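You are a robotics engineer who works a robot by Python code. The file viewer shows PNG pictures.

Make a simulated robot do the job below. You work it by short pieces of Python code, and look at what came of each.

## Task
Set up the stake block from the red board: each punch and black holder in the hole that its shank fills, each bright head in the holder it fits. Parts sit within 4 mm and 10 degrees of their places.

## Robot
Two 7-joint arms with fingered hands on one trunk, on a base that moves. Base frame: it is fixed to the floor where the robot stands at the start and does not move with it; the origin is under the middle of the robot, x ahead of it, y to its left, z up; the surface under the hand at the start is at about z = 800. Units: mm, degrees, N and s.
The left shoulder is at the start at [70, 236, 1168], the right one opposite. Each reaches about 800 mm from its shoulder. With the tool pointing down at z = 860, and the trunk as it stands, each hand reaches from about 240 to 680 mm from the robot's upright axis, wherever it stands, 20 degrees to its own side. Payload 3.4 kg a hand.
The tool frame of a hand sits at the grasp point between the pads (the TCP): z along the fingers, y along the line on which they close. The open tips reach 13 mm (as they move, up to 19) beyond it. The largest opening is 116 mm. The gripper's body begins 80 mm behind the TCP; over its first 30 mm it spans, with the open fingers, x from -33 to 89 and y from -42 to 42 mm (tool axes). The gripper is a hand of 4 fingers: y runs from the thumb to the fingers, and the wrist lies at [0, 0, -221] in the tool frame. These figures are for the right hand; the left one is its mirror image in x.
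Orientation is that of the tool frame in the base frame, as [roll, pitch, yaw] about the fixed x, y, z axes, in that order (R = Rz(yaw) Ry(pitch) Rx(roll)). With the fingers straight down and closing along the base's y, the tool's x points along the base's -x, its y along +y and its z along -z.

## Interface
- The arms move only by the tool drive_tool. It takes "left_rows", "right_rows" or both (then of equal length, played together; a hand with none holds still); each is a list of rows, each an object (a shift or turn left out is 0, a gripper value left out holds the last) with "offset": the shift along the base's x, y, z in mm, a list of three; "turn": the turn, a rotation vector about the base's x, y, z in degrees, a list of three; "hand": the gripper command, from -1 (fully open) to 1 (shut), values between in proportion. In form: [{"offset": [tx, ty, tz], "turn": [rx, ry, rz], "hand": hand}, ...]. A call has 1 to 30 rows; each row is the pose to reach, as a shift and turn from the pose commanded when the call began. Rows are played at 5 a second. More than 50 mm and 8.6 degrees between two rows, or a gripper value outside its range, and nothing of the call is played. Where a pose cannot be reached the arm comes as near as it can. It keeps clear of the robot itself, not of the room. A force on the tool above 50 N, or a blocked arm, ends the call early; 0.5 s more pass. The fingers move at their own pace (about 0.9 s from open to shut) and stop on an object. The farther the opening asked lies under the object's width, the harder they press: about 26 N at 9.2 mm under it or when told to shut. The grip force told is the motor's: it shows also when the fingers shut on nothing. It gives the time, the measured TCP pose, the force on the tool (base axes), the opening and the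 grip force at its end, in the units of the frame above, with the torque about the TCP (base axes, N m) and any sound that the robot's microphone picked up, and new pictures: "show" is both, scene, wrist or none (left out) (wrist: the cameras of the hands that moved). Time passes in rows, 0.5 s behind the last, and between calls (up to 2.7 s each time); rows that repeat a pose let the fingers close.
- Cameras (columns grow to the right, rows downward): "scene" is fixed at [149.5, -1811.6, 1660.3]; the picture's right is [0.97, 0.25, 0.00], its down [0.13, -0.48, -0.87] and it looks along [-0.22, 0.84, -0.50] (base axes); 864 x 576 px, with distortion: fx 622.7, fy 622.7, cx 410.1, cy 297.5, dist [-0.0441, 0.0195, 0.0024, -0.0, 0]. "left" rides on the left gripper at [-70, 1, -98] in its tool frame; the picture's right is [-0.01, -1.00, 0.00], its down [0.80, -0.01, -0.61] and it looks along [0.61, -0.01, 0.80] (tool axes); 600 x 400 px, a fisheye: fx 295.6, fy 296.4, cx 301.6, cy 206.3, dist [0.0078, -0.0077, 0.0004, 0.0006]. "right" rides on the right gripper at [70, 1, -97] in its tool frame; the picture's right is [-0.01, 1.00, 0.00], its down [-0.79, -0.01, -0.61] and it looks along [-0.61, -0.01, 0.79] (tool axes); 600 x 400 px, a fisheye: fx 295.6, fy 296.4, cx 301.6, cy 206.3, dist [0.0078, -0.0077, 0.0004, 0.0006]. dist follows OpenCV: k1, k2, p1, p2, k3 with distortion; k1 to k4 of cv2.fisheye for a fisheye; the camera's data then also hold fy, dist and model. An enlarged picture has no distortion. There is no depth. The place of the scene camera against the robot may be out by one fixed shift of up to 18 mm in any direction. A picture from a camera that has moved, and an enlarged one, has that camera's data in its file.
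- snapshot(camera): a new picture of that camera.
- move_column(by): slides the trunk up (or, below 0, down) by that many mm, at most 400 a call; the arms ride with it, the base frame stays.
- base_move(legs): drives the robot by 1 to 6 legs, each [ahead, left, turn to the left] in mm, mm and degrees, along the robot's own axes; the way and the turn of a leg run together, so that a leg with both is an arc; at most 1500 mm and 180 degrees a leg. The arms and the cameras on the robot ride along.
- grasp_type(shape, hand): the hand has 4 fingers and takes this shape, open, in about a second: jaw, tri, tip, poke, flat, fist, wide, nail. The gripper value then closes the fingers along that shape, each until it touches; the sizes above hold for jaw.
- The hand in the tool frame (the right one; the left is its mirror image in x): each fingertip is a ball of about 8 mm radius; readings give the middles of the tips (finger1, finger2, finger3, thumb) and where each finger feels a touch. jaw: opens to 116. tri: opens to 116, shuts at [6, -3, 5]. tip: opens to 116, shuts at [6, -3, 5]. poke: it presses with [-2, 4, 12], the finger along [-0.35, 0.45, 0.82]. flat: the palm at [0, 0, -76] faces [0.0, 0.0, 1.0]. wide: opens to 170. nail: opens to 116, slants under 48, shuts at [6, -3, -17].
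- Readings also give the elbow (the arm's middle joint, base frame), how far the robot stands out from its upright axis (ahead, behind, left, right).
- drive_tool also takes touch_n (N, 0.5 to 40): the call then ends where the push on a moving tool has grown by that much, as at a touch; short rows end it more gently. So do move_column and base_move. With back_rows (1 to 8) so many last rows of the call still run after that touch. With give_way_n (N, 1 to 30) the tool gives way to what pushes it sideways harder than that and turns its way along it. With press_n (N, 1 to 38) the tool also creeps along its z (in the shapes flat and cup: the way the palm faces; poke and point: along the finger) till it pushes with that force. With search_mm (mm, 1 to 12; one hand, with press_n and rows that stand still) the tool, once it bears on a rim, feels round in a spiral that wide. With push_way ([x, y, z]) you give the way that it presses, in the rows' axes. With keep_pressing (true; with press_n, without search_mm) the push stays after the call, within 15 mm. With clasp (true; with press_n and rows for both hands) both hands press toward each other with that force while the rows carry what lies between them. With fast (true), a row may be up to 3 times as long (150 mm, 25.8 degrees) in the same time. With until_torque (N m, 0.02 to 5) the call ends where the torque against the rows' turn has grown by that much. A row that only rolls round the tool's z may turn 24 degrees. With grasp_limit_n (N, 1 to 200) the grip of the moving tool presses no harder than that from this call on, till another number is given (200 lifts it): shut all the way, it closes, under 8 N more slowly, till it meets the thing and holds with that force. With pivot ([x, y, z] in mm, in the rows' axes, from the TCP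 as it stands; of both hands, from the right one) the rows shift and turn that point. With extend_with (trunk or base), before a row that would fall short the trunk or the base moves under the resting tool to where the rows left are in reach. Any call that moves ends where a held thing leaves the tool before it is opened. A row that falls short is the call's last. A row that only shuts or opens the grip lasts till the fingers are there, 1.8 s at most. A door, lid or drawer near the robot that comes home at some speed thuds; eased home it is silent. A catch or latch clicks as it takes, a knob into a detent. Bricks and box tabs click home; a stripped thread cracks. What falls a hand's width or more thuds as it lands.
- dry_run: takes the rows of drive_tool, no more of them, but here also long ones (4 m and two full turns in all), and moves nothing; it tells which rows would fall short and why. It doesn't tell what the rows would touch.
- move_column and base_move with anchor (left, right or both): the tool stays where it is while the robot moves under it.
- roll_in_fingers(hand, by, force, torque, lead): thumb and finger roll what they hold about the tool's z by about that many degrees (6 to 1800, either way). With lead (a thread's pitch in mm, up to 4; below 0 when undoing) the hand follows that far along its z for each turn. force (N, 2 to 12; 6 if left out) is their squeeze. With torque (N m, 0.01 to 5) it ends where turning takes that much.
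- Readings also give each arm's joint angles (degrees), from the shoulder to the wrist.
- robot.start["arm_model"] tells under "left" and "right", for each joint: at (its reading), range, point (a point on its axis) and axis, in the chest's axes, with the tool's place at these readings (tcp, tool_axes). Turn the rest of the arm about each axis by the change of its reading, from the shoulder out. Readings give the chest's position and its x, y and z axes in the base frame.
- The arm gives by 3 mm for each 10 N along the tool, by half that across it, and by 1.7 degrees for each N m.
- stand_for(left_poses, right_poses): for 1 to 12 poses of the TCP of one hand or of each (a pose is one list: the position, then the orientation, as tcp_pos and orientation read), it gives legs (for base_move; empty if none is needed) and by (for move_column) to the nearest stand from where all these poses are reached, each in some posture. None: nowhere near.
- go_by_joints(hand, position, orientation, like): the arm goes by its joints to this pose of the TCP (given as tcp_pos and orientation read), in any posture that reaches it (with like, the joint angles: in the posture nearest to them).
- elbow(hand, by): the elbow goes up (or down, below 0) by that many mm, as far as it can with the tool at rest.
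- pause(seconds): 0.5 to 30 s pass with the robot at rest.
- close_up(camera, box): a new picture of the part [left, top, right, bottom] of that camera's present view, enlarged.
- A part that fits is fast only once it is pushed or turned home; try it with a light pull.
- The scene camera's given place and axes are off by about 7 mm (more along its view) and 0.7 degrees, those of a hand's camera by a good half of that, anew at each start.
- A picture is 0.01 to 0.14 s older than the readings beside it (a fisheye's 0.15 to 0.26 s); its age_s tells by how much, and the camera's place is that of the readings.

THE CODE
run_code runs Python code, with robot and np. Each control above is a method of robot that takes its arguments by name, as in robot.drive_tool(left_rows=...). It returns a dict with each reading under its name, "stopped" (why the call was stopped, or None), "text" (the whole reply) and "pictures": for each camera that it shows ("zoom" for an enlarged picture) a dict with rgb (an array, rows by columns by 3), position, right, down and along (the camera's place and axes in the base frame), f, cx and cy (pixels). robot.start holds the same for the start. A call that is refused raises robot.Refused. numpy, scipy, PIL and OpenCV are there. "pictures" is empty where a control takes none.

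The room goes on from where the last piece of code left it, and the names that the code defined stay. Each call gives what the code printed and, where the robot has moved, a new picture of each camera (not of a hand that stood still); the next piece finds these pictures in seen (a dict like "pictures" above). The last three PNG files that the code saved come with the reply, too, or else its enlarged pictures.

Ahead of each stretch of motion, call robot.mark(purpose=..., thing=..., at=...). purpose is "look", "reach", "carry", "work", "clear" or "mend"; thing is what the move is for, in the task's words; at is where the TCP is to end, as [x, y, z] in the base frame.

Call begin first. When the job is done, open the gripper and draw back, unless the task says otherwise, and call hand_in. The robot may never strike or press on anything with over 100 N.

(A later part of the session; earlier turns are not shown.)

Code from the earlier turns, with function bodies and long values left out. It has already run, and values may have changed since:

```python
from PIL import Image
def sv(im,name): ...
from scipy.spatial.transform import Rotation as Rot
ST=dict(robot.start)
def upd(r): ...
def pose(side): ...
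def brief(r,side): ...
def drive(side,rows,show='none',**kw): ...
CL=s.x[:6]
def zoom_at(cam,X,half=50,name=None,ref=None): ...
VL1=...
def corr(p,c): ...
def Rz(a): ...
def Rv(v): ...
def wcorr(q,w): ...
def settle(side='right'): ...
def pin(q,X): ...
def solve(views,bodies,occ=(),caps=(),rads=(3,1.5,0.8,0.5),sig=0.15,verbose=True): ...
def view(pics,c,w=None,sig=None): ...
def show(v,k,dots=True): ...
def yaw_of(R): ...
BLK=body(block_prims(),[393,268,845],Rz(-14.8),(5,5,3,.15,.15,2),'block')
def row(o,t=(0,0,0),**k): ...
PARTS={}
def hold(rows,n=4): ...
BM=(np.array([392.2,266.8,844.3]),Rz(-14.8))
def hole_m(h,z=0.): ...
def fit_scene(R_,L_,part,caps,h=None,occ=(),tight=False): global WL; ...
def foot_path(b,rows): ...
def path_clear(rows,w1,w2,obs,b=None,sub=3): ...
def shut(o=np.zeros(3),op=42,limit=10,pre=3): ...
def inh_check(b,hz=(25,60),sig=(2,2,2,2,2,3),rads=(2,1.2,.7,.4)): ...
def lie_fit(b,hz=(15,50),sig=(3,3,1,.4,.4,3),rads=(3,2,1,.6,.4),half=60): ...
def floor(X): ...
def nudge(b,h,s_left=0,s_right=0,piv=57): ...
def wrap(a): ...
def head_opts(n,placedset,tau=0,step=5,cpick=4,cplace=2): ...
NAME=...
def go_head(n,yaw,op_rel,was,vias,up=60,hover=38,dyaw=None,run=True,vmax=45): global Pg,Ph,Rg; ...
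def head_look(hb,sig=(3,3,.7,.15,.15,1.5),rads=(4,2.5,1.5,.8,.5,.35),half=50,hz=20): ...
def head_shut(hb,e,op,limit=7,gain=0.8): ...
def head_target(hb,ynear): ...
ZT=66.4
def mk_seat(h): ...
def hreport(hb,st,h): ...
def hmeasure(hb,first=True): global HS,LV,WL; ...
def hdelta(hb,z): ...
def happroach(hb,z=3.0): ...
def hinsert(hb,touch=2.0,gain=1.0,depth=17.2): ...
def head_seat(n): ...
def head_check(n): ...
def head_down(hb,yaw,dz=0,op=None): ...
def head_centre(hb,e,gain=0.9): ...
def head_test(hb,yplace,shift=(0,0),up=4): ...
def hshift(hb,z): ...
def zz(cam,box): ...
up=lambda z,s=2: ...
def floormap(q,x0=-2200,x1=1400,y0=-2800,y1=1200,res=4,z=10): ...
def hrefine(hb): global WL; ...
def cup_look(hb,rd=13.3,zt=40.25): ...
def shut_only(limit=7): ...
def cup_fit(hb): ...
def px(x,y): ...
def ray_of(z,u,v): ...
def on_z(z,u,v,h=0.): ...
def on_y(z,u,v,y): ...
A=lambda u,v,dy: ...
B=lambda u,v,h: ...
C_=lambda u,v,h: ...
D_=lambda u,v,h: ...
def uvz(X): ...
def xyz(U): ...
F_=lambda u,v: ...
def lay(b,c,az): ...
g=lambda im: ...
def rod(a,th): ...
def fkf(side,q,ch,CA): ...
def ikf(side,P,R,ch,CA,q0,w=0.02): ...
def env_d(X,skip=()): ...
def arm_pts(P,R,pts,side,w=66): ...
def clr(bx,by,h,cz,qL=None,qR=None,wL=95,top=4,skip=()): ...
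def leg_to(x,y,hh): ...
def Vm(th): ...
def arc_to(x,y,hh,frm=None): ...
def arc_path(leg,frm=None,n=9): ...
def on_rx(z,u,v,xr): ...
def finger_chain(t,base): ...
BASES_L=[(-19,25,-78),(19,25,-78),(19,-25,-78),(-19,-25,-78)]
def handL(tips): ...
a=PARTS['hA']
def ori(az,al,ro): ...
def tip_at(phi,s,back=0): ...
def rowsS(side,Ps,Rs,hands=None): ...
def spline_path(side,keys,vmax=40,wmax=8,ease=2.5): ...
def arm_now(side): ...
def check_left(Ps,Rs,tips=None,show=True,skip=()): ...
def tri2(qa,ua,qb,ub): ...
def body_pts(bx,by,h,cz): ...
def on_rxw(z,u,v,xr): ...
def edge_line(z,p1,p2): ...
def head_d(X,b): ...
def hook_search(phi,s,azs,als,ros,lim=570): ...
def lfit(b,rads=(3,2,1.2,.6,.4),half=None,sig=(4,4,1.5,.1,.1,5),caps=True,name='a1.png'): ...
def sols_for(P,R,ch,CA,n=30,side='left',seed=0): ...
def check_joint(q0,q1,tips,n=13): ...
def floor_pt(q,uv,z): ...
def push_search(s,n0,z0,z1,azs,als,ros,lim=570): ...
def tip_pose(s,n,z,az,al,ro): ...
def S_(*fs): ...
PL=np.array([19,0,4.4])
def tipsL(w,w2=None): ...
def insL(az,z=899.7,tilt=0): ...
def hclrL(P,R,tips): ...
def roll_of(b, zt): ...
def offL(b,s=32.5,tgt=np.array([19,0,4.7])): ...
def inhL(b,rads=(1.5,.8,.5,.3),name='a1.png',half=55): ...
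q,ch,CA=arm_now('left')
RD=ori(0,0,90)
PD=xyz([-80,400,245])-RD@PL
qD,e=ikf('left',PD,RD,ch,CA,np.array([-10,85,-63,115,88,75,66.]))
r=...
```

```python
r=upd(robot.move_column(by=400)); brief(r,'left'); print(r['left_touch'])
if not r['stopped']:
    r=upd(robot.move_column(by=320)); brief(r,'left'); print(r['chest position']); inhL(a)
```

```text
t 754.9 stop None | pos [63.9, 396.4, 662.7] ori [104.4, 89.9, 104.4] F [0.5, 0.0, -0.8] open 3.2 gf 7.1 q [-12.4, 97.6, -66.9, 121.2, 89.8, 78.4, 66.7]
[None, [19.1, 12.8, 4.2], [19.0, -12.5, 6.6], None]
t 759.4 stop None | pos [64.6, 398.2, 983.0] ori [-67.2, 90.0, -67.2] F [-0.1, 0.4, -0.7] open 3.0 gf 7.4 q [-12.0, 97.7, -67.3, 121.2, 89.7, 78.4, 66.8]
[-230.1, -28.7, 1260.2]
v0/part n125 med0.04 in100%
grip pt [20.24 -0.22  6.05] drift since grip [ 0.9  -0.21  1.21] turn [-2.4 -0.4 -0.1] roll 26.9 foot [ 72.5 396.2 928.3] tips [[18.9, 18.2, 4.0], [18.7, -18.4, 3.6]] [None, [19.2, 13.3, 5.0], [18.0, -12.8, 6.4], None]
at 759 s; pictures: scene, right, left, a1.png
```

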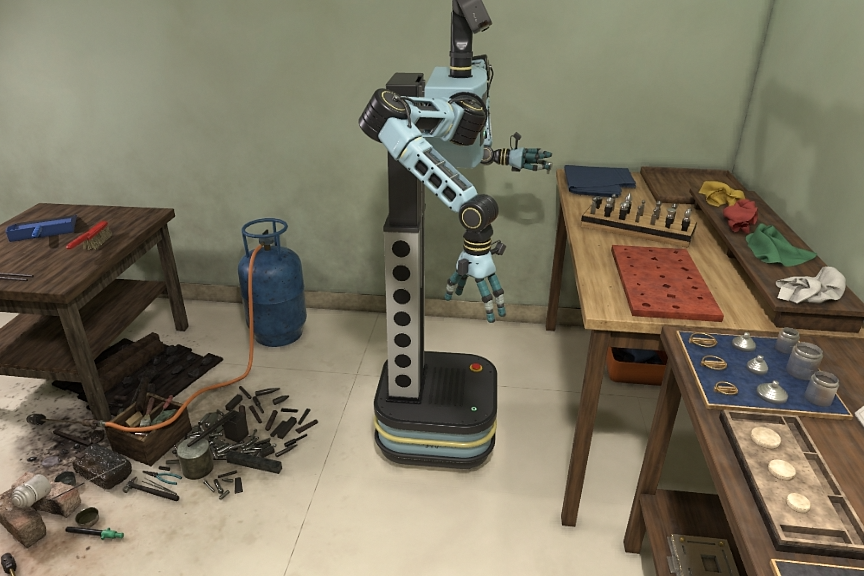

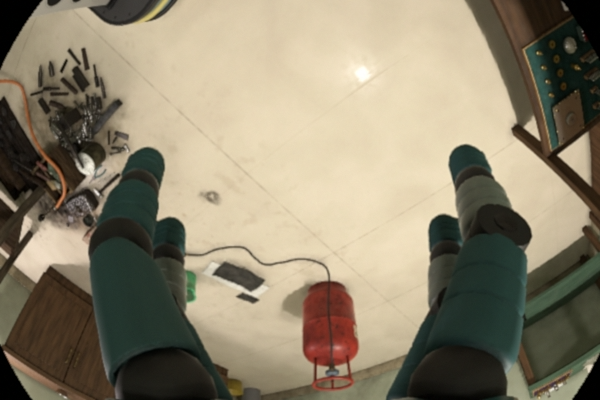

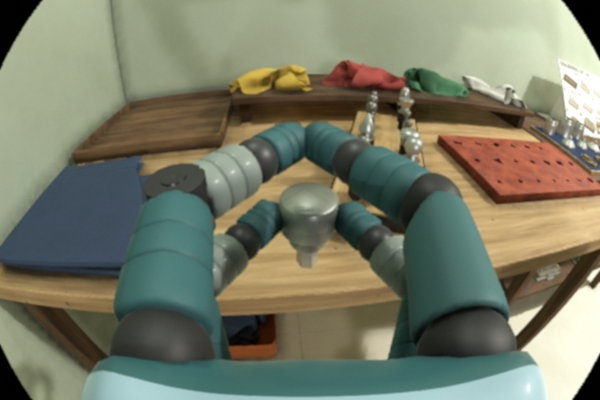

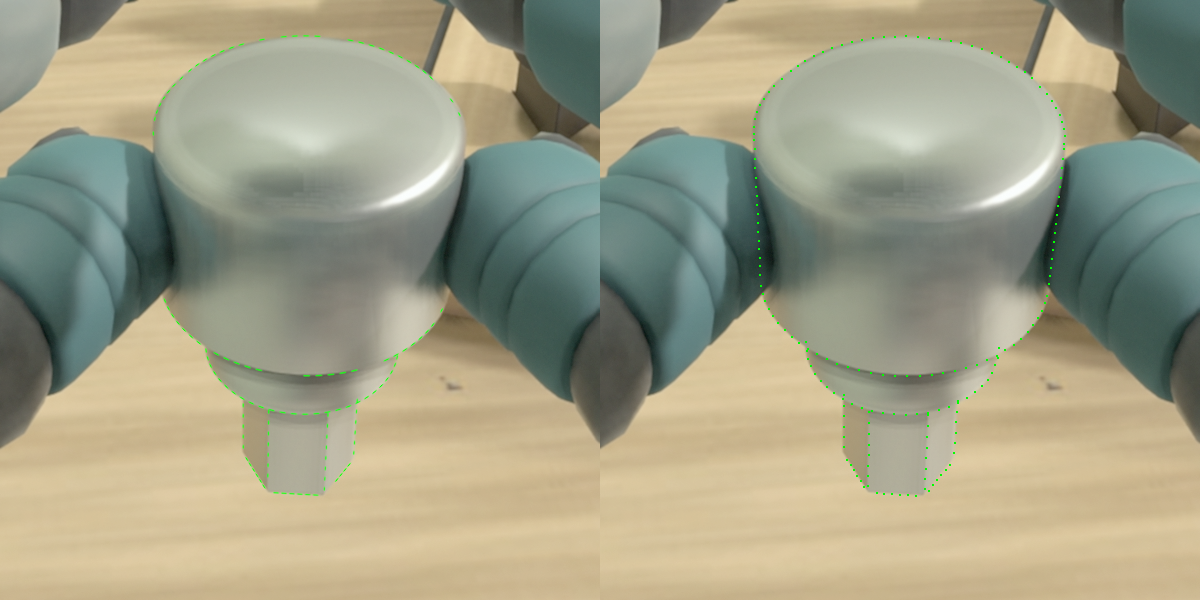

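```python
def tgtL(b,top,yaw,z,inh=None):
    it,iR=inh or b['inh']; P,R=pose('left'); cur=yaw_of(R@iR); y=cur+((yaw-cur+30)%60-30); Rh=Rz(y)@iR.T
    return top+[0,0,z]-Rh@it,Rh
settle('left'); top=hole_m('B0',38.4); Pt,Rt=tgtL(a,top,yaw_of(BM[1])+30,15); print(Pt.round(1),np.degrees(np.arctan2(Rt[1,2],Rt[0,2])).round(1),Rt[:,0].round(3))
Ps,Rs=spline_path('left',[(Pt+[-45,12,12],Rt),(Pt,Rt)],vmax=28,wmax=4,ease=3.5)
o=check_left(Ps,Rs); print([hclrL(p,r_,ST['left_fingertips'])[0] for p,r_ in zip(Ps[-5:],Rs[-5:])])
rows=rowsS('left',Ps,Rs); d_=robot.dry_run(left_rows=rows)['text']; print(len(rows),d_[:120])
if 'every row is in reach' in d_:
    robot.mark(purpose='carry',thing=NAME['hA'],at=[float(x) for x in Pt-[0,0,31]])
    r=drive('left',hold(rows,4)); inhL(a,half=70)
```

```text
[249.5 336.5 950.5] -11.7 [-0.01  0.   -1.  ]
0 0 168 top 919 [-11, 96, -66, 121, 90, 76, 66] [-358, 522, 1262]
1 0 163 top 918 [-10, 95, -65, 120, 90, 73, 66] [-358, 522, 1258]
2 0 155 top 917 [-8, 93, -62, 119, 89, 68, 67] [-358, 522, 1250]
3 0 148 top 914 [-6, 90, -60, 116, 88, 61, 68] [-358, 521, 1236]
4 0 141 top 910 [-3, 86, -57, 113, 85, 55, 69] [-357, 519, 1219]
5 0 128 top 906 [-1, 82, -54, 110, 83, 48, 71] [-354, 515, 1198]
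6 0 112 top 901 [2, 77, -52, 106, 80, 43, 71] [-349, 508, 1175]
7 0 100 top 896 [5, 72, -52, 103, 79, 39, 71] [-343, 501, 1157]
8 0 94 top 892 [7, 69, -52, 101, 79, 37, 71] [-337, 495, 1145]
9 0 91 top 890 [8, 68, -52, 99, 78, 36, 71] [-335, 493, 1140]
9 0 91 top 890 [8, 68, -52, 99, 78, 36, 71] [-335, 493, 1140]
9 0 91 top 890 [8, 68, -52, 99, 78, 36, 71] [-335, 493, 1140]
[(79.2, [-150.0, 31.0]), (60.2, [-150.0, 31.0]), (45.9, [-150.0, -31.0]), (36.4, [-150.0, -31.0]), (32.3, [-150.0, -31.0])]
10 every row is in reach
left fingertips at the last pose, as now bent (base frame): [[253.0, 345.0, 972.0], [255.0, 355.0,
t 762.9 stop None | pos [247.8, 338.3, 954.5] ori [-174.9, 89.1, 173.2] F [0.2, 0.6, -0.6] open 3.0 gf 7.4 q [7.2, 69.5, -52.0, 100.8, 78.4, 36.6, 71.5]
v0/part n122 med0.04 in100%
grip pt [20.28 -0.29  6.08] drift since grip [ 0.95 -0.28  1.24] turn [-2.7 -0.  -0.2] roll 27.2 foot [253.1 337.3 899.4] tips [[18.9, 18.2, 4.0], [18.7, -18.4, 3.6]] [None, [18.5, 12.7, 5.0], [18.8, -13.2, 6.3], None]
at 763 s; pictures: scene, left, a1.png
```

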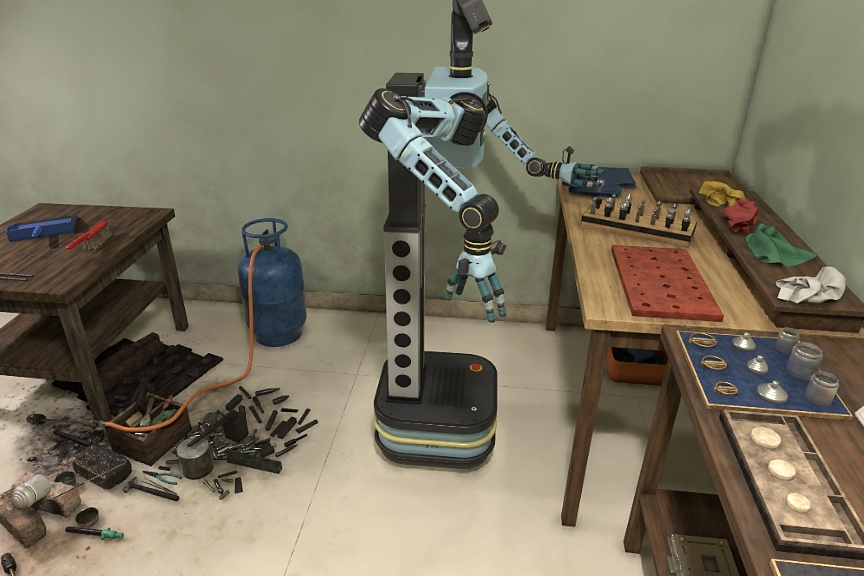

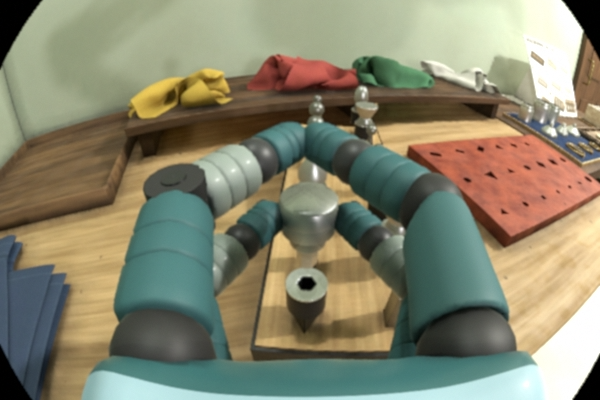

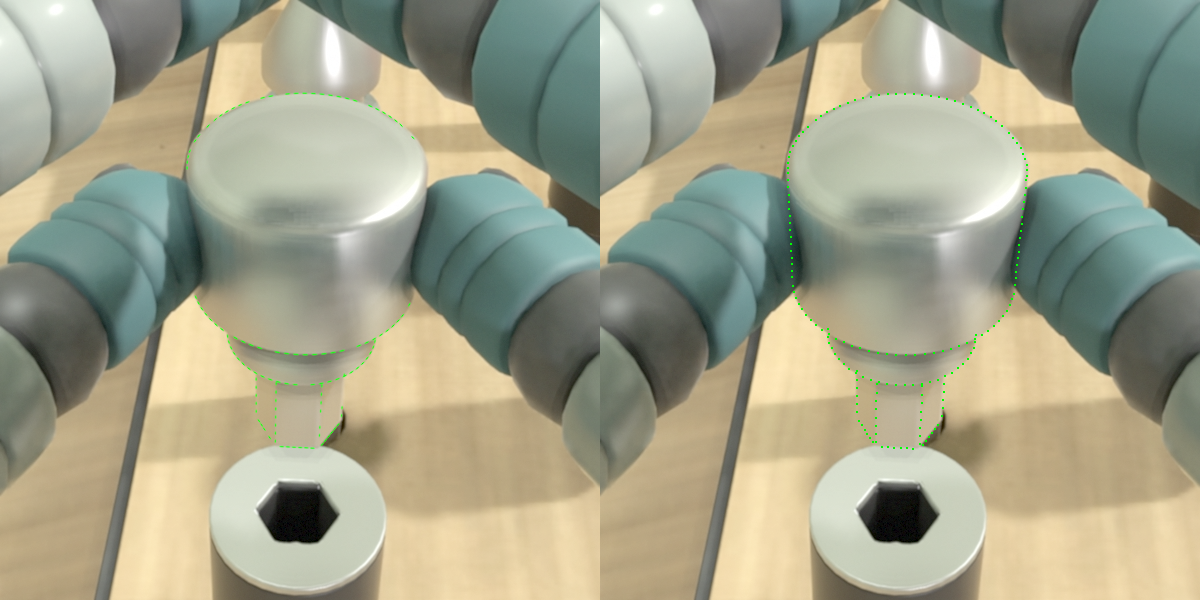

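```python
def capsL():
    P,R=pose('left'); cp=[]
    for t,bs in zip(ST['left_fingertips'],BASES_L):
        B_,K,T=finger_chain(t,bs); cp+=[(P+R@T,P+R@K,10.),(P+R@K,P+R@B_,13.)]
    return cp
def measL(b,st,rads=(3,2,1,.6,.35),name='a1.png',sst=(4,4,3,.3,.3,3)):
    global VL1
    ql=corr(settle('left'),CL); P,R=pose('left'); b['t'],b['R']=P+R@b['inh'][0],R@b['inh'][1]; top=st['t']+st['R'][:,2]*ZT
    z=zoom_at('left',(b['t']+b['R'][:,2]*22+top)/2+[0,0,3],68,ref=ql); v=view([z],CL); cp=capsL()
    st['sig']=np.array(sst,float); solve([v],[st],occ=[b],caps=cp,rads=rads,verbose=False)
    b['sig']=np.array([.6,.6,.6,1,1,2]); st['sig']=np.array([.6,.6,.6,.3,.3,2]); solve([v],[st,b],caps=cp,rads=(.8,.5,.3))
    top=st['t']+st['R'][:,2]*ZT; e=BM[1].T@(b['t']-top); dy=(yaw_of(b['R'])-yaw_of(st['R'])-30+30)%60-30
    print('foot-socket (block axes)',e.round(2),'dyaw',round(dy,1),'head tilt',np.degrees((BM[1].T@b['R'])[:2,2]).round(1),'seat tilt',np.degrees((BM[1].T@st['R'])[:2,2]).round(1),'top',top.round(1),'grip pt',(R.T@(b['t']+b['R'][:,2]*32.5-P)).round(2),st['sd'].round(2))
    VL1=v; sv(np.hstack([np.array(Image.fromarray(im).resize((900,900),Image.LANCZOS)) for im in (z['rgb'],show(v,0))]),name); return e
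BLK['t'],BLK['R']=BM[0].copy(),BM[1].copy(); stB=mk_seat('B0'); e=measL(a,stB)
zs=zoom_at('scene',hole_m('B0',52),16); sv(zs['rgb'],'a2.png'); print(zs['rgb'].shape,zs['f'])
```

```text
v0/seat n20 med0.07 in100% | v0/part n120 med0.04 in100%
foot-socket (block axes) [-1.5   0.52 13.98] dyaw 0.2 head tilt [0.4 0. ] seat tilt [ 0.1 -0.3] top [254.2 336.5 885.7] grip pt [19.99 -0.32  5.83] [0.31 0.19 0.35 0.23 0.27 1.98]
(576, 864, 3) 9187.2
at 763 s; pictures: a1.png, a2.png
```

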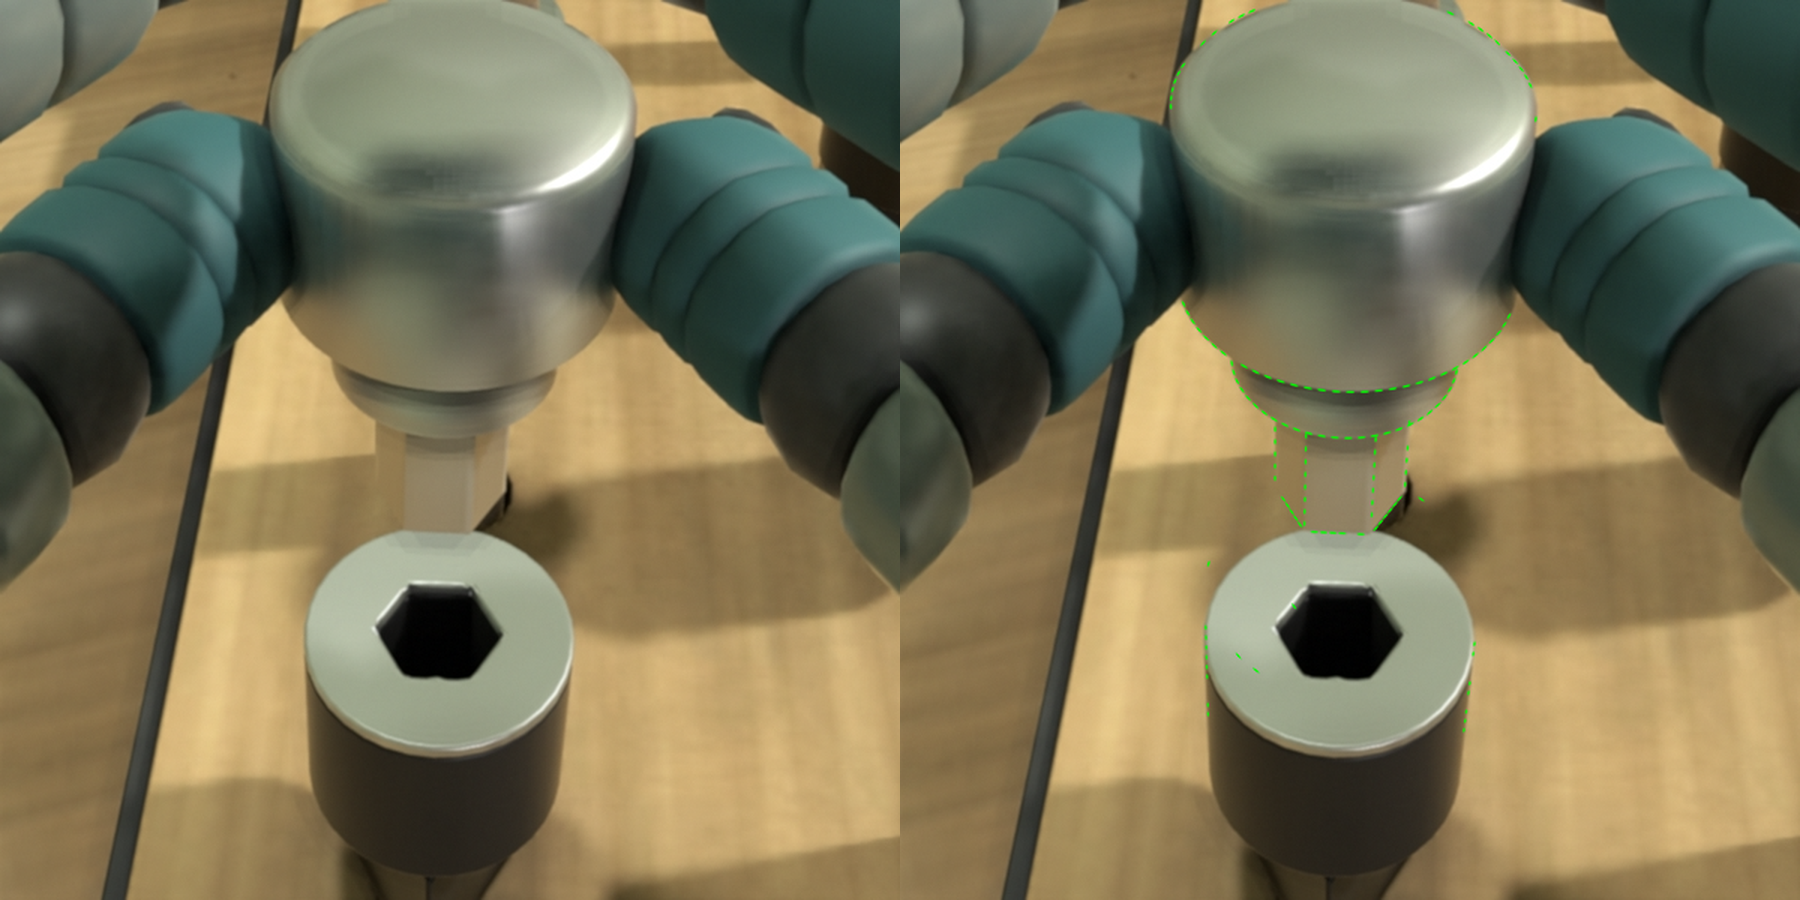

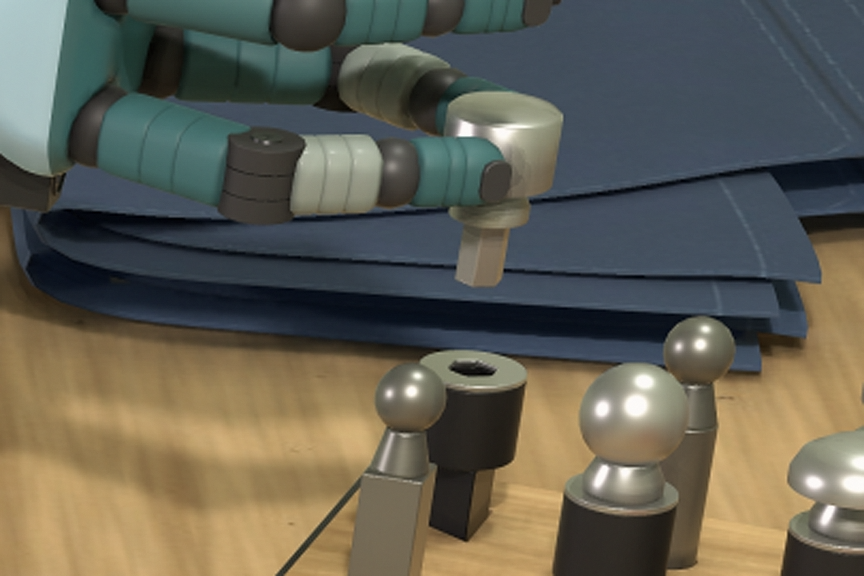

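```python
q0=VL1['q'][0]; d=q0['right']*((440/1.5-q0['cx'])/q0['f'])+q0['down']*((634/1.5-q0['cy'])/q0['f'])+q0['along']; X=q0['position']+d*(882.7-q0['position'][2])/d[2]; print(X)
stB=mk_seat('B0'); stB['t']=X-stB['R'][:,2]*ZT; e=measL(a,stB,rads=(2,1.2,.6,.35),sst=(3,3,3,.3,.3,3))
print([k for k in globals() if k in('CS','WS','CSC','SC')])
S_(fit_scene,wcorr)
```

```text
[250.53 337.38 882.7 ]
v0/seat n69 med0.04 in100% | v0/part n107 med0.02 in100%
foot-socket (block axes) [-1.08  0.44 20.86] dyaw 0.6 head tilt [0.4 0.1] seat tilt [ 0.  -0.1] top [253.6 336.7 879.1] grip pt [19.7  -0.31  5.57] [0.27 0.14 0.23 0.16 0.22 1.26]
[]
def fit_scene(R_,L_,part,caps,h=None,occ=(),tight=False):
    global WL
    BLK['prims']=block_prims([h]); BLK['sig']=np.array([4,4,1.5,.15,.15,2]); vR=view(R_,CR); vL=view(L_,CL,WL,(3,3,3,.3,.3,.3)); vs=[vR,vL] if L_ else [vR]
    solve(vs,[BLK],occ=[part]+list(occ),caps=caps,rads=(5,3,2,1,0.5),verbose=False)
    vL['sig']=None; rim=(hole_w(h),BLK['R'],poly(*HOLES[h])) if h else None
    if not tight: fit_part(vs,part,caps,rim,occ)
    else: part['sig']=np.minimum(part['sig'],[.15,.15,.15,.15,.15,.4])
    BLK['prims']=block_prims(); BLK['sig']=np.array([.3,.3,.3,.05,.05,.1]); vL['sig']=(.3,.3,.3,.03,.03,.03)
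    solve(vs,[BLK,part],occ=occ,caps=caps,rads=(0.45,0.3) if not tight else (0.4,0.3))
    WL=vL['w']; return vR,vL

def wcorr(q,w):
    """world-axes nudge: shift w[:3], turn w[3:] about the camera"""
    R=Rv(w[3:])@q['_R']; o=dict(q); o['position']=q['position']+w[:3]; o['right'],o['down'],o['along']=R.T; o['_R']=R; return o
at 763 s; pictures: a1.png
```

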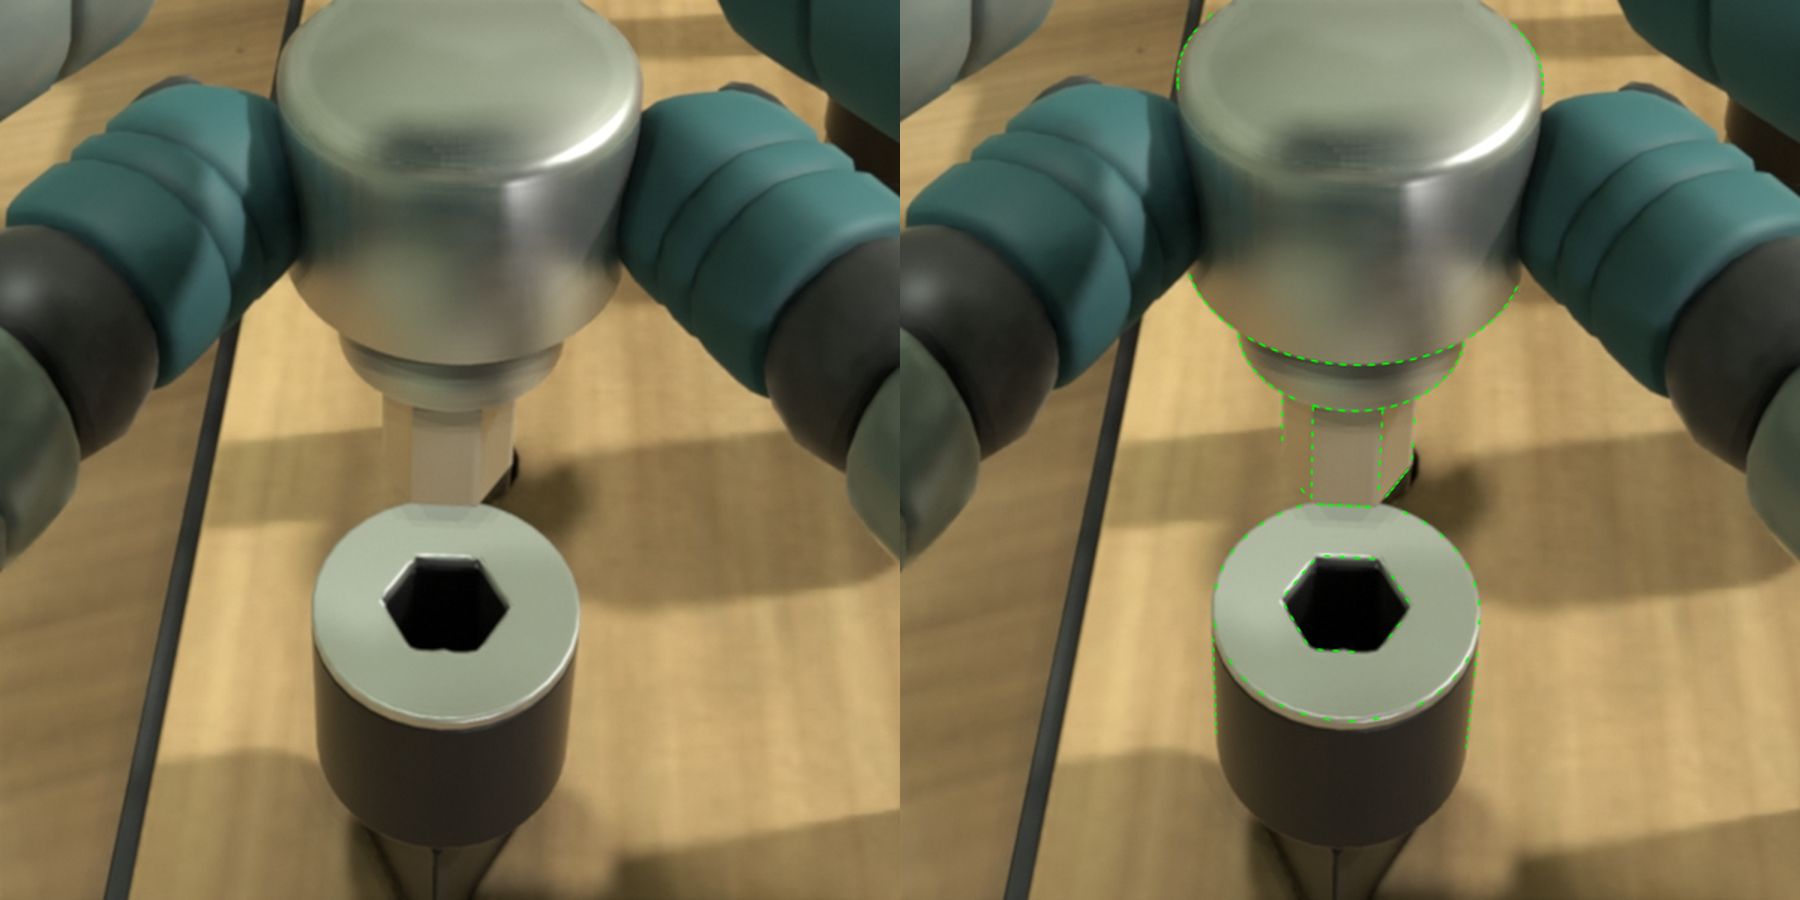

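```python
Z6=np.zeros(6)
def joint(b,st,w0,name='a1.png',rads=(2.5,1.5,1,.7,.5)):
    zs=zoom_at('scene',hole_m('B0',52),16); vS=view([zs],Z6,w0,(4,4,4,.005,.005,.005)); vL=VL1; cp=capsL()
    oth=[PARTS['P7']]
    st['sig']=np.full(6,.01); b['sig']=np.full(6,.01); solve([vS],[st,b],occ=oth,caps=cp,rads=rads[:3],verbose=False)
    st['sig']=np.array([1,1,1,.3,.3,2]); b['sig']=np.array([.6,.6,.6,1,1,2]); vS['sig']=(2,2,2,.005,.005,.005); solve([vL,vS],[st,b],occ=oth,caps=cp,rads=rads[2:])
    top=st['t']+st['R'][:,2]*ZT; e=BM[1].T@(b['t']-top); dy=(yaw_of(b['R'])-yaw_of(st['R']))%60-30; P,R=pose('left')
    print('JOINT foot-socket (block axes)',e.round(2),'dyaw',round(dy,1),'head tilt',np.degrees((BM[1].T@b['R'])[:2,2]).round(1),'top',top.round(1),'grip pt',(R.T@(b['t']+b['R'][:,2]*32.5-P)).round(2),'w',vS['w'].round(1))
    sv(np.array(Image.fromarray(show(vS,0)).resize((1728,1152),Image.LANCZOS)),name); return e,vS
qs=corr(zs,Z6); top=stB['t']+stB['R'][:,2]*ZT; print(pin(qs,np.array([a['t'],top])))
duv=np.array([472,368.])-pin(qs,top[None])[0]; dist=np.linalg.norm(top-qs['position']); w0=np.r_[-(qs['right']*duv[0]+qs['down']*duv[1])*dist/qs['f'],0,0,0]; print(w0, pin(wcorr(qs,w0),np.array([a['t'],top])))
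e,vS=joint(a,stB,w0)
```

```text
[[429.08 282.65]
 [419.84 368.18]]
[-12.56  -3.33  -0.04   0.     0.     0.  ] [[484.42 282.45]
 [474.93 367.99]]
v0/seat n73 med0.05 in100% | v0/part n112 med0.03 in100% | v1/seat n19 med0.12 in89% | v1/part n140 med0.07 in99%
JOINT foot-socket (block axes) [-1.43  0.4  21.37] dyaw -0.4 head tilt [0.1 0.2] top [253.7 336.7 878.9] grip pt [19.4  -0.26  5.25] w [-11.5  -9.8   2.1   0.    0.   -0. ]
at 763 s; pictures: a1.png
```

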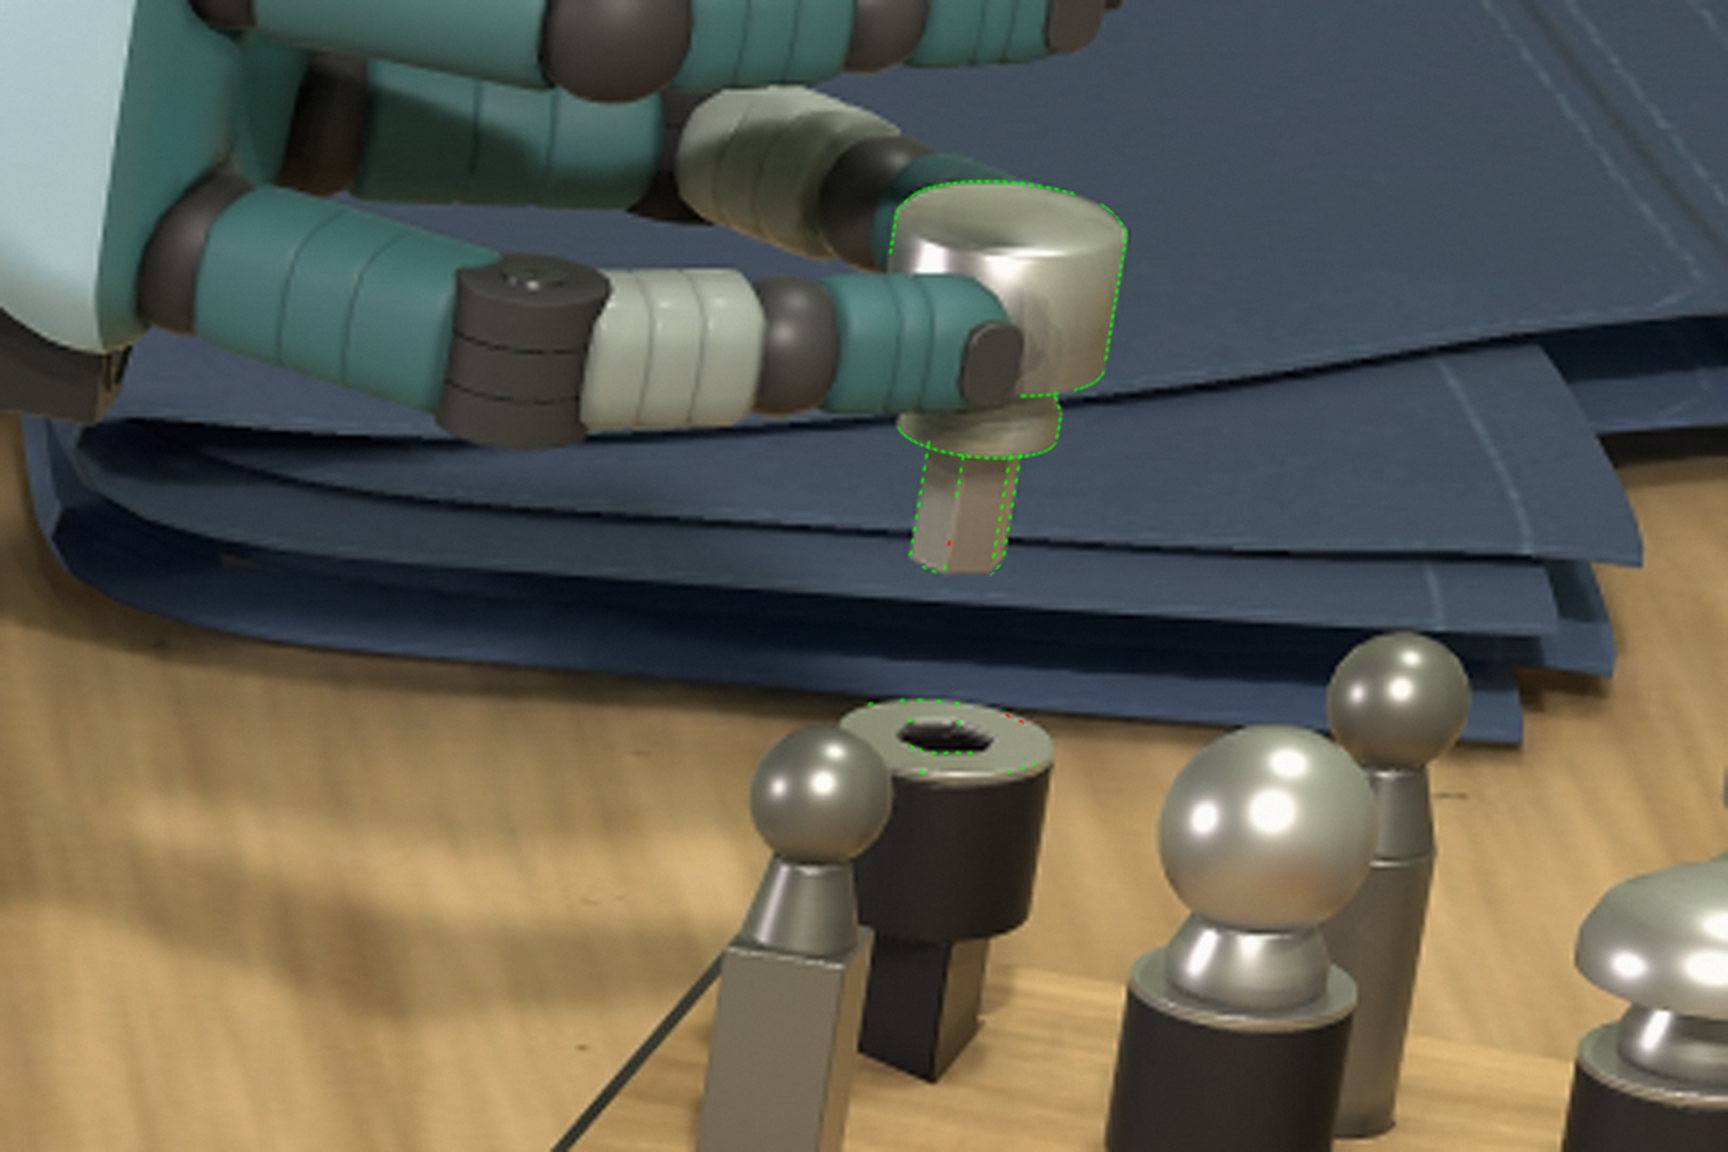

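```python
P,R=pose('left'); a['inh']=(R.T@(a['t']-P),R.T@a['R']); top=stB['t']+stB['R'][:,2]*ZT; o=top+[0,0,3.2]-a['t']; print(o.round(2))
rows=[row(o*np.array([s1,s1,s2])) for s1,s2 in ((.4,.1),(.8,.35),(1,.62),(1,.85),(1,.96),(1,1))]
r=drive('left',hold(rows,4))
e=measL(a,stB,rads=(3,2,1.2,.6,.35),sst=(3,3,3,.3,.3,3))
```

```text
[  1.28  -0.76 -18.17]
t 765.0 stop None | pos [249.0, 337.8, 935.2] ori [-174.1, 89.1, 174.1] F [0.2, -0.5, -0.7] open 3.0 gf 7.7 q [7.9, 66.2, -53.4, 96.5, 74.8, 37.4, 73.7]
v0/seat n55 med0.04 in100% | v0/part n124 med0.04 in100%
foot-socket (block axes) [ 0.42 -0.01  1.28] dyaw -0.9 head tilt [0.6 0.2] seat tilt [-0.1 -0.1] top [254.3 336.8 878.8] grip pt [20.25 -0.25  6.1 ] [0.28 0.14 0.23 0.17 0.23 1.36]
at 765 s; pictures: scene, left, a1.png
```

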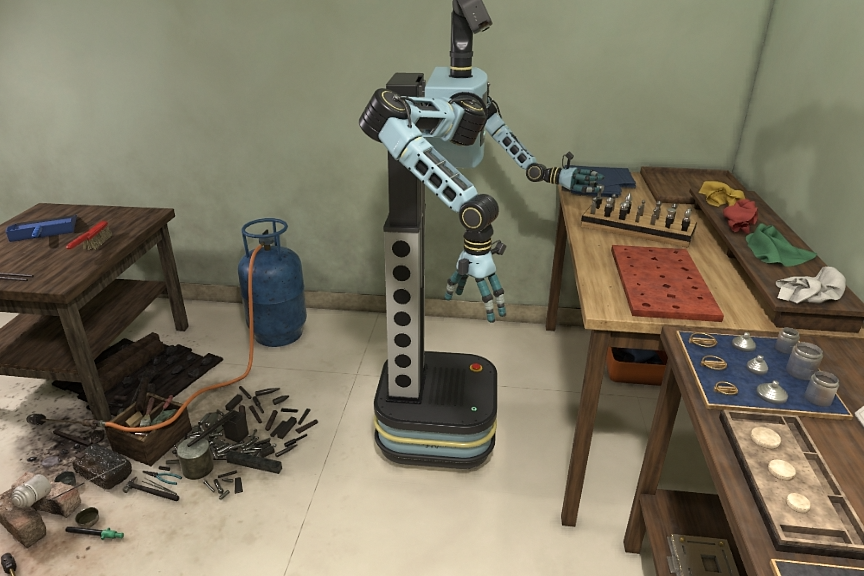

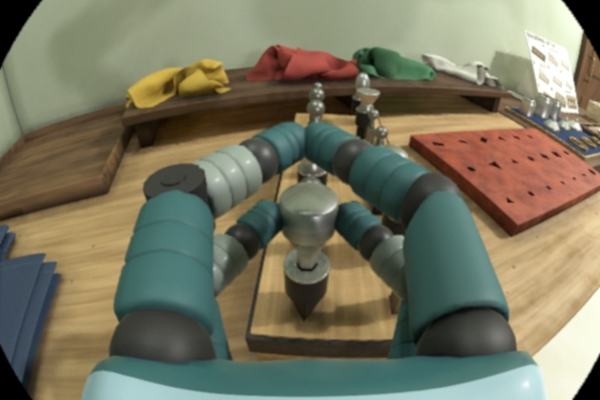

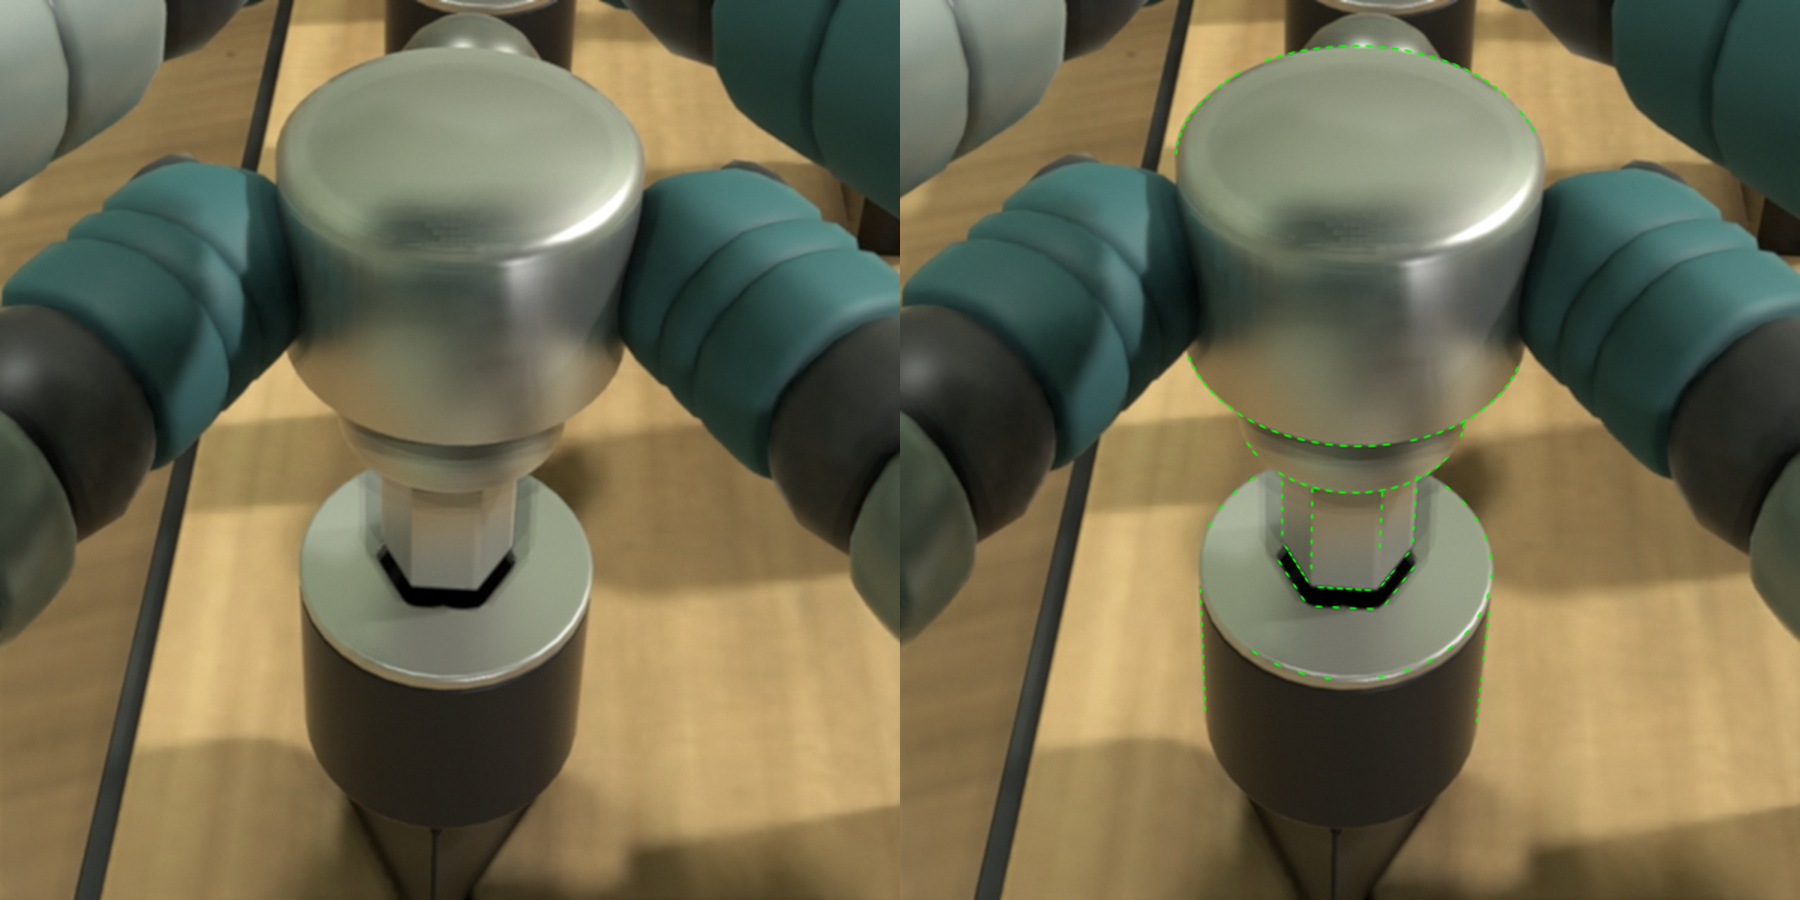

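```python
def joint(b,st,w0,name='a1.png',rads=(2.5,1.5,1,.7,.5)):
    zs=zoom_at('scene',hole_m('B0',45),14); vS=view([zs],Z6,w0,(4,4,4,.005,.005,.005)); vL=VL1; cp=capsL()
    # the punch in front, as it shows in this picture
    q=wcorr(corr(zs,Z6),np.array(w0,float)); top=st['t']+st['R'][:,2]*ZT; dv=top-q['position']; dv/=np.linalg.norm(dv)
    c=top-dv*65-q['right']*14.3+q['down']*7.4; cp=cp+[(c,c-[0,0,40],8.6)]
    st['sig']=np.full(6,.01); b['sig']=np.full(6,.01); solve([vS],[st,b],caps=cp,rads=rads[:3],verbose=False)
    st['sig']=np.array([1,1,1,.3,.3,2]); b['sig']=np.array([.6,.6,.6,1,1,2]); vS['sig']=(2,2,2,.005,.005,.005); solve([vL,vS],[st,b],caps=cp,rads=rads[2:])
    top=st['t']+st['R'][:,2]*ZT; e=BM[1].T@(b['t']-top); dy=(yaw_of(b['R'])-yaw_of(st['R']))%60-30; P,R=pose('left')
    print('JOINT foot-socket (block axes)',e.round(2),'dyaw',round(dy,1),'head tilt',np.degrees((BM[1].T@b['R'])[:2,2]).round(1),'top',top.round(1),'grip pt',(R.T@(b['t']+b['R'][:,2]*32.5-P)).round(2),'w',vS['w'].round(1))
    sv(np.array(Image.fromarray(show(vS,0)).resize((1728,1152),Image.LANCZOS)),name); return e,vS
e,vS=joint(a,stB,vS['w'])
```

```text
v0/seat n60 med0.07 in100% | v0/part n133 med0.05 in98% | v1/seat n28 med0.06 in96% | v1/part n144 med0.06 in99%
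JOINT foot-socket (block axes) [-0.37 -0.02  2.21] dyaw -0.8 head tilt [0.4 0.1] top [255.  336.6 878.1] grip pt [20.04 -0.28  5.83] w [-11.1 -16.1   3.6   0.    0.   -0. ]
at 765 s; pictures: a1.png
```

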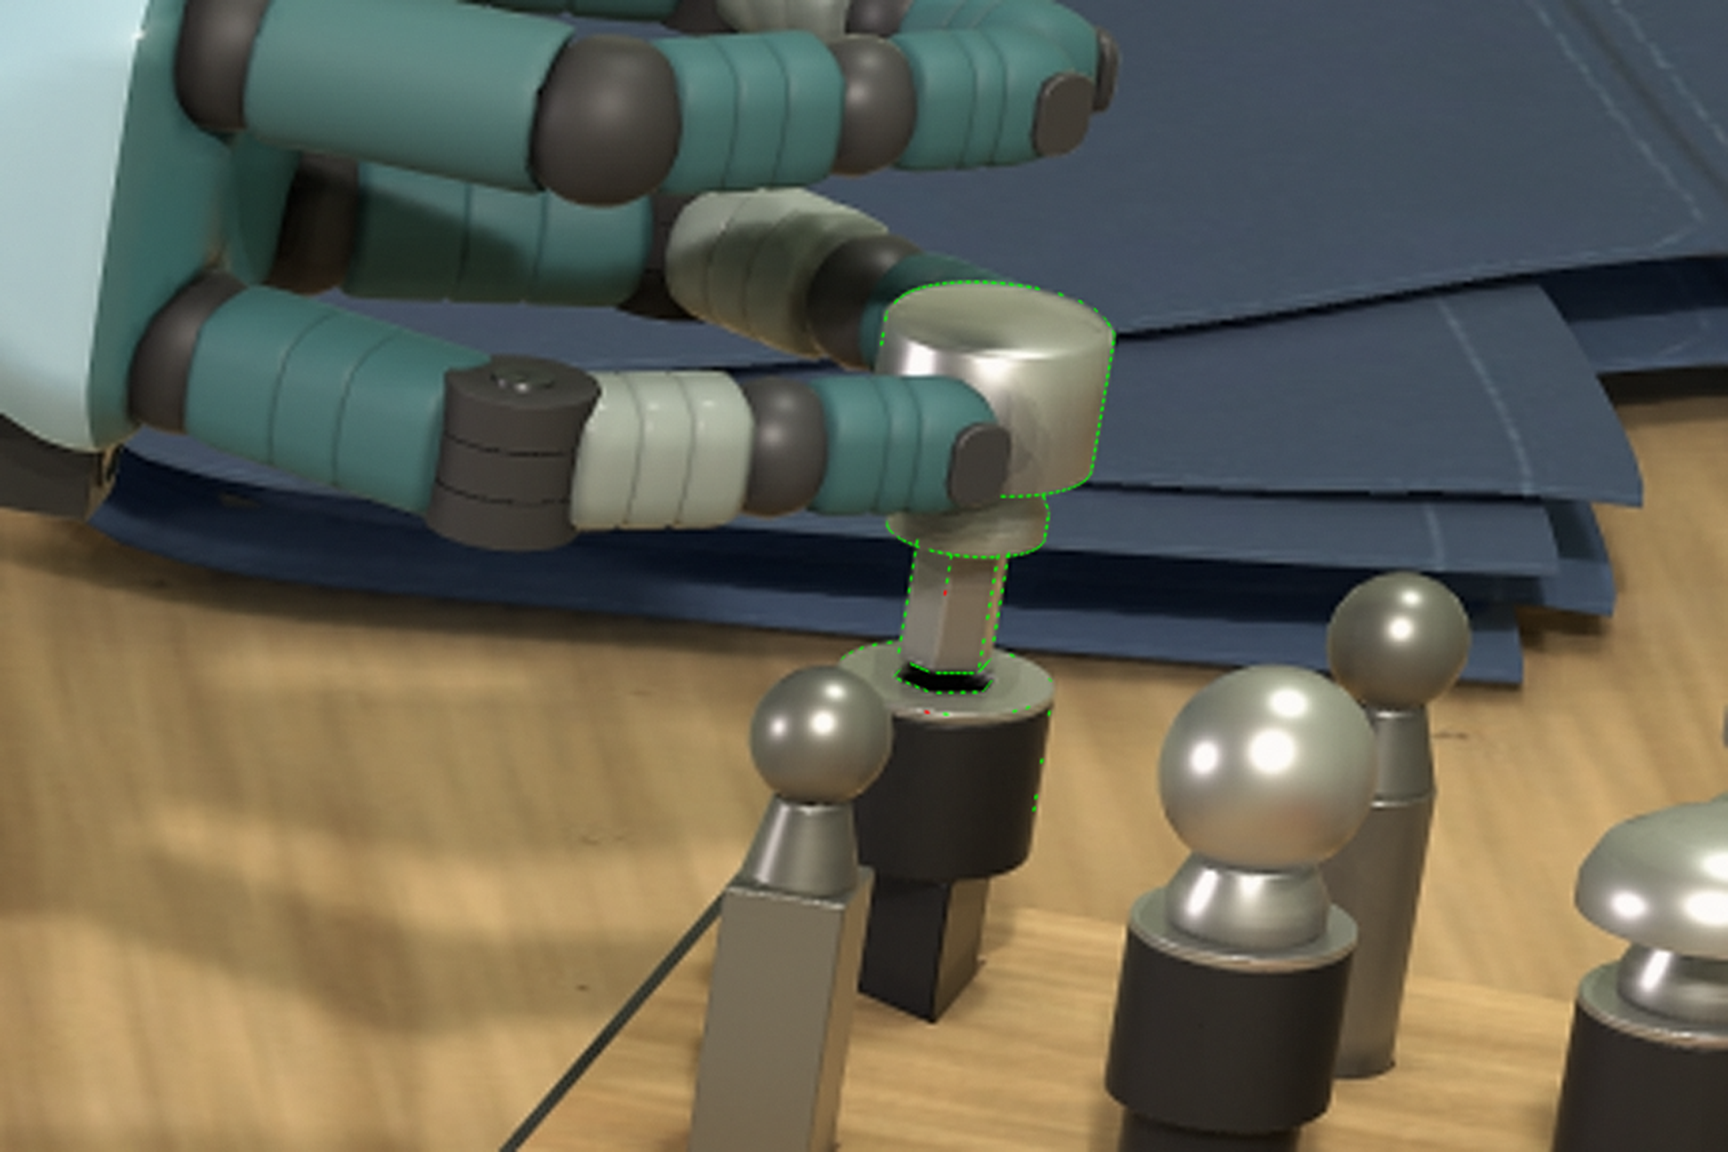

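```python
P,R=pose('left'); a['inh']=(R.T@(a['t']-P),R.T@a['R']); z0=2.2; o=BM[1]@np.array([0.22,0,0])
zs_=[1.7,1.2,0.6,0,-0.7,-1.5,-2.6,-4.2,-6.5,-9,-11.5,-13.5,-14.8,-15.7,-16.5,-17.3]
robot.mark(purpose='carry',thing=NAME['hA'],at=[float(x) for x in P+o+[0,0,-18.2]])
r=drive('left',[row(o+[0,0,z-z0]) for z in zs_],touch_n=2.0); print(r.get('left_touch'),r['left_fingertips'])
ql=corr(settle('left'),CL); P,R=pose('left'); top=stB['t']+stB['R'][:,2]*ZT; print('foot vs socket',(P+R@a['inh'][0]-top).round(1))
z1=zoom_at('left',top+[0,0,10],68,ref=ql); z2=zoom_at('scene',hole_m('B0',45),14)
sv(np.hstack([z1['rgb'][:576],z2['rgb']]),'a1.png')
```

```text
t 768.6 stop None | pos [249.2, 338.1, 916.1] ori [-175.0, 89.1, 173.2] F [0.1, 1.0, -0.2] open 3.0 gf 7.6 q [8.6, 63.2, -54.8, 92.3, 71.5, 38.5, 75.8]
[None, [19.9, 13.7, 5.0], [19.3, -13.4, 5.6], None] [[-20.0, 8.2, 4.2], [18.9, 18.2, 4.0], [18.7, -18.4, 3.6], [-19.6, -2.9, 4.1]]
foot vs socket [  0.5  -0.2 -14.8]
at 769 s; pictures: scene, left, a1.png
```

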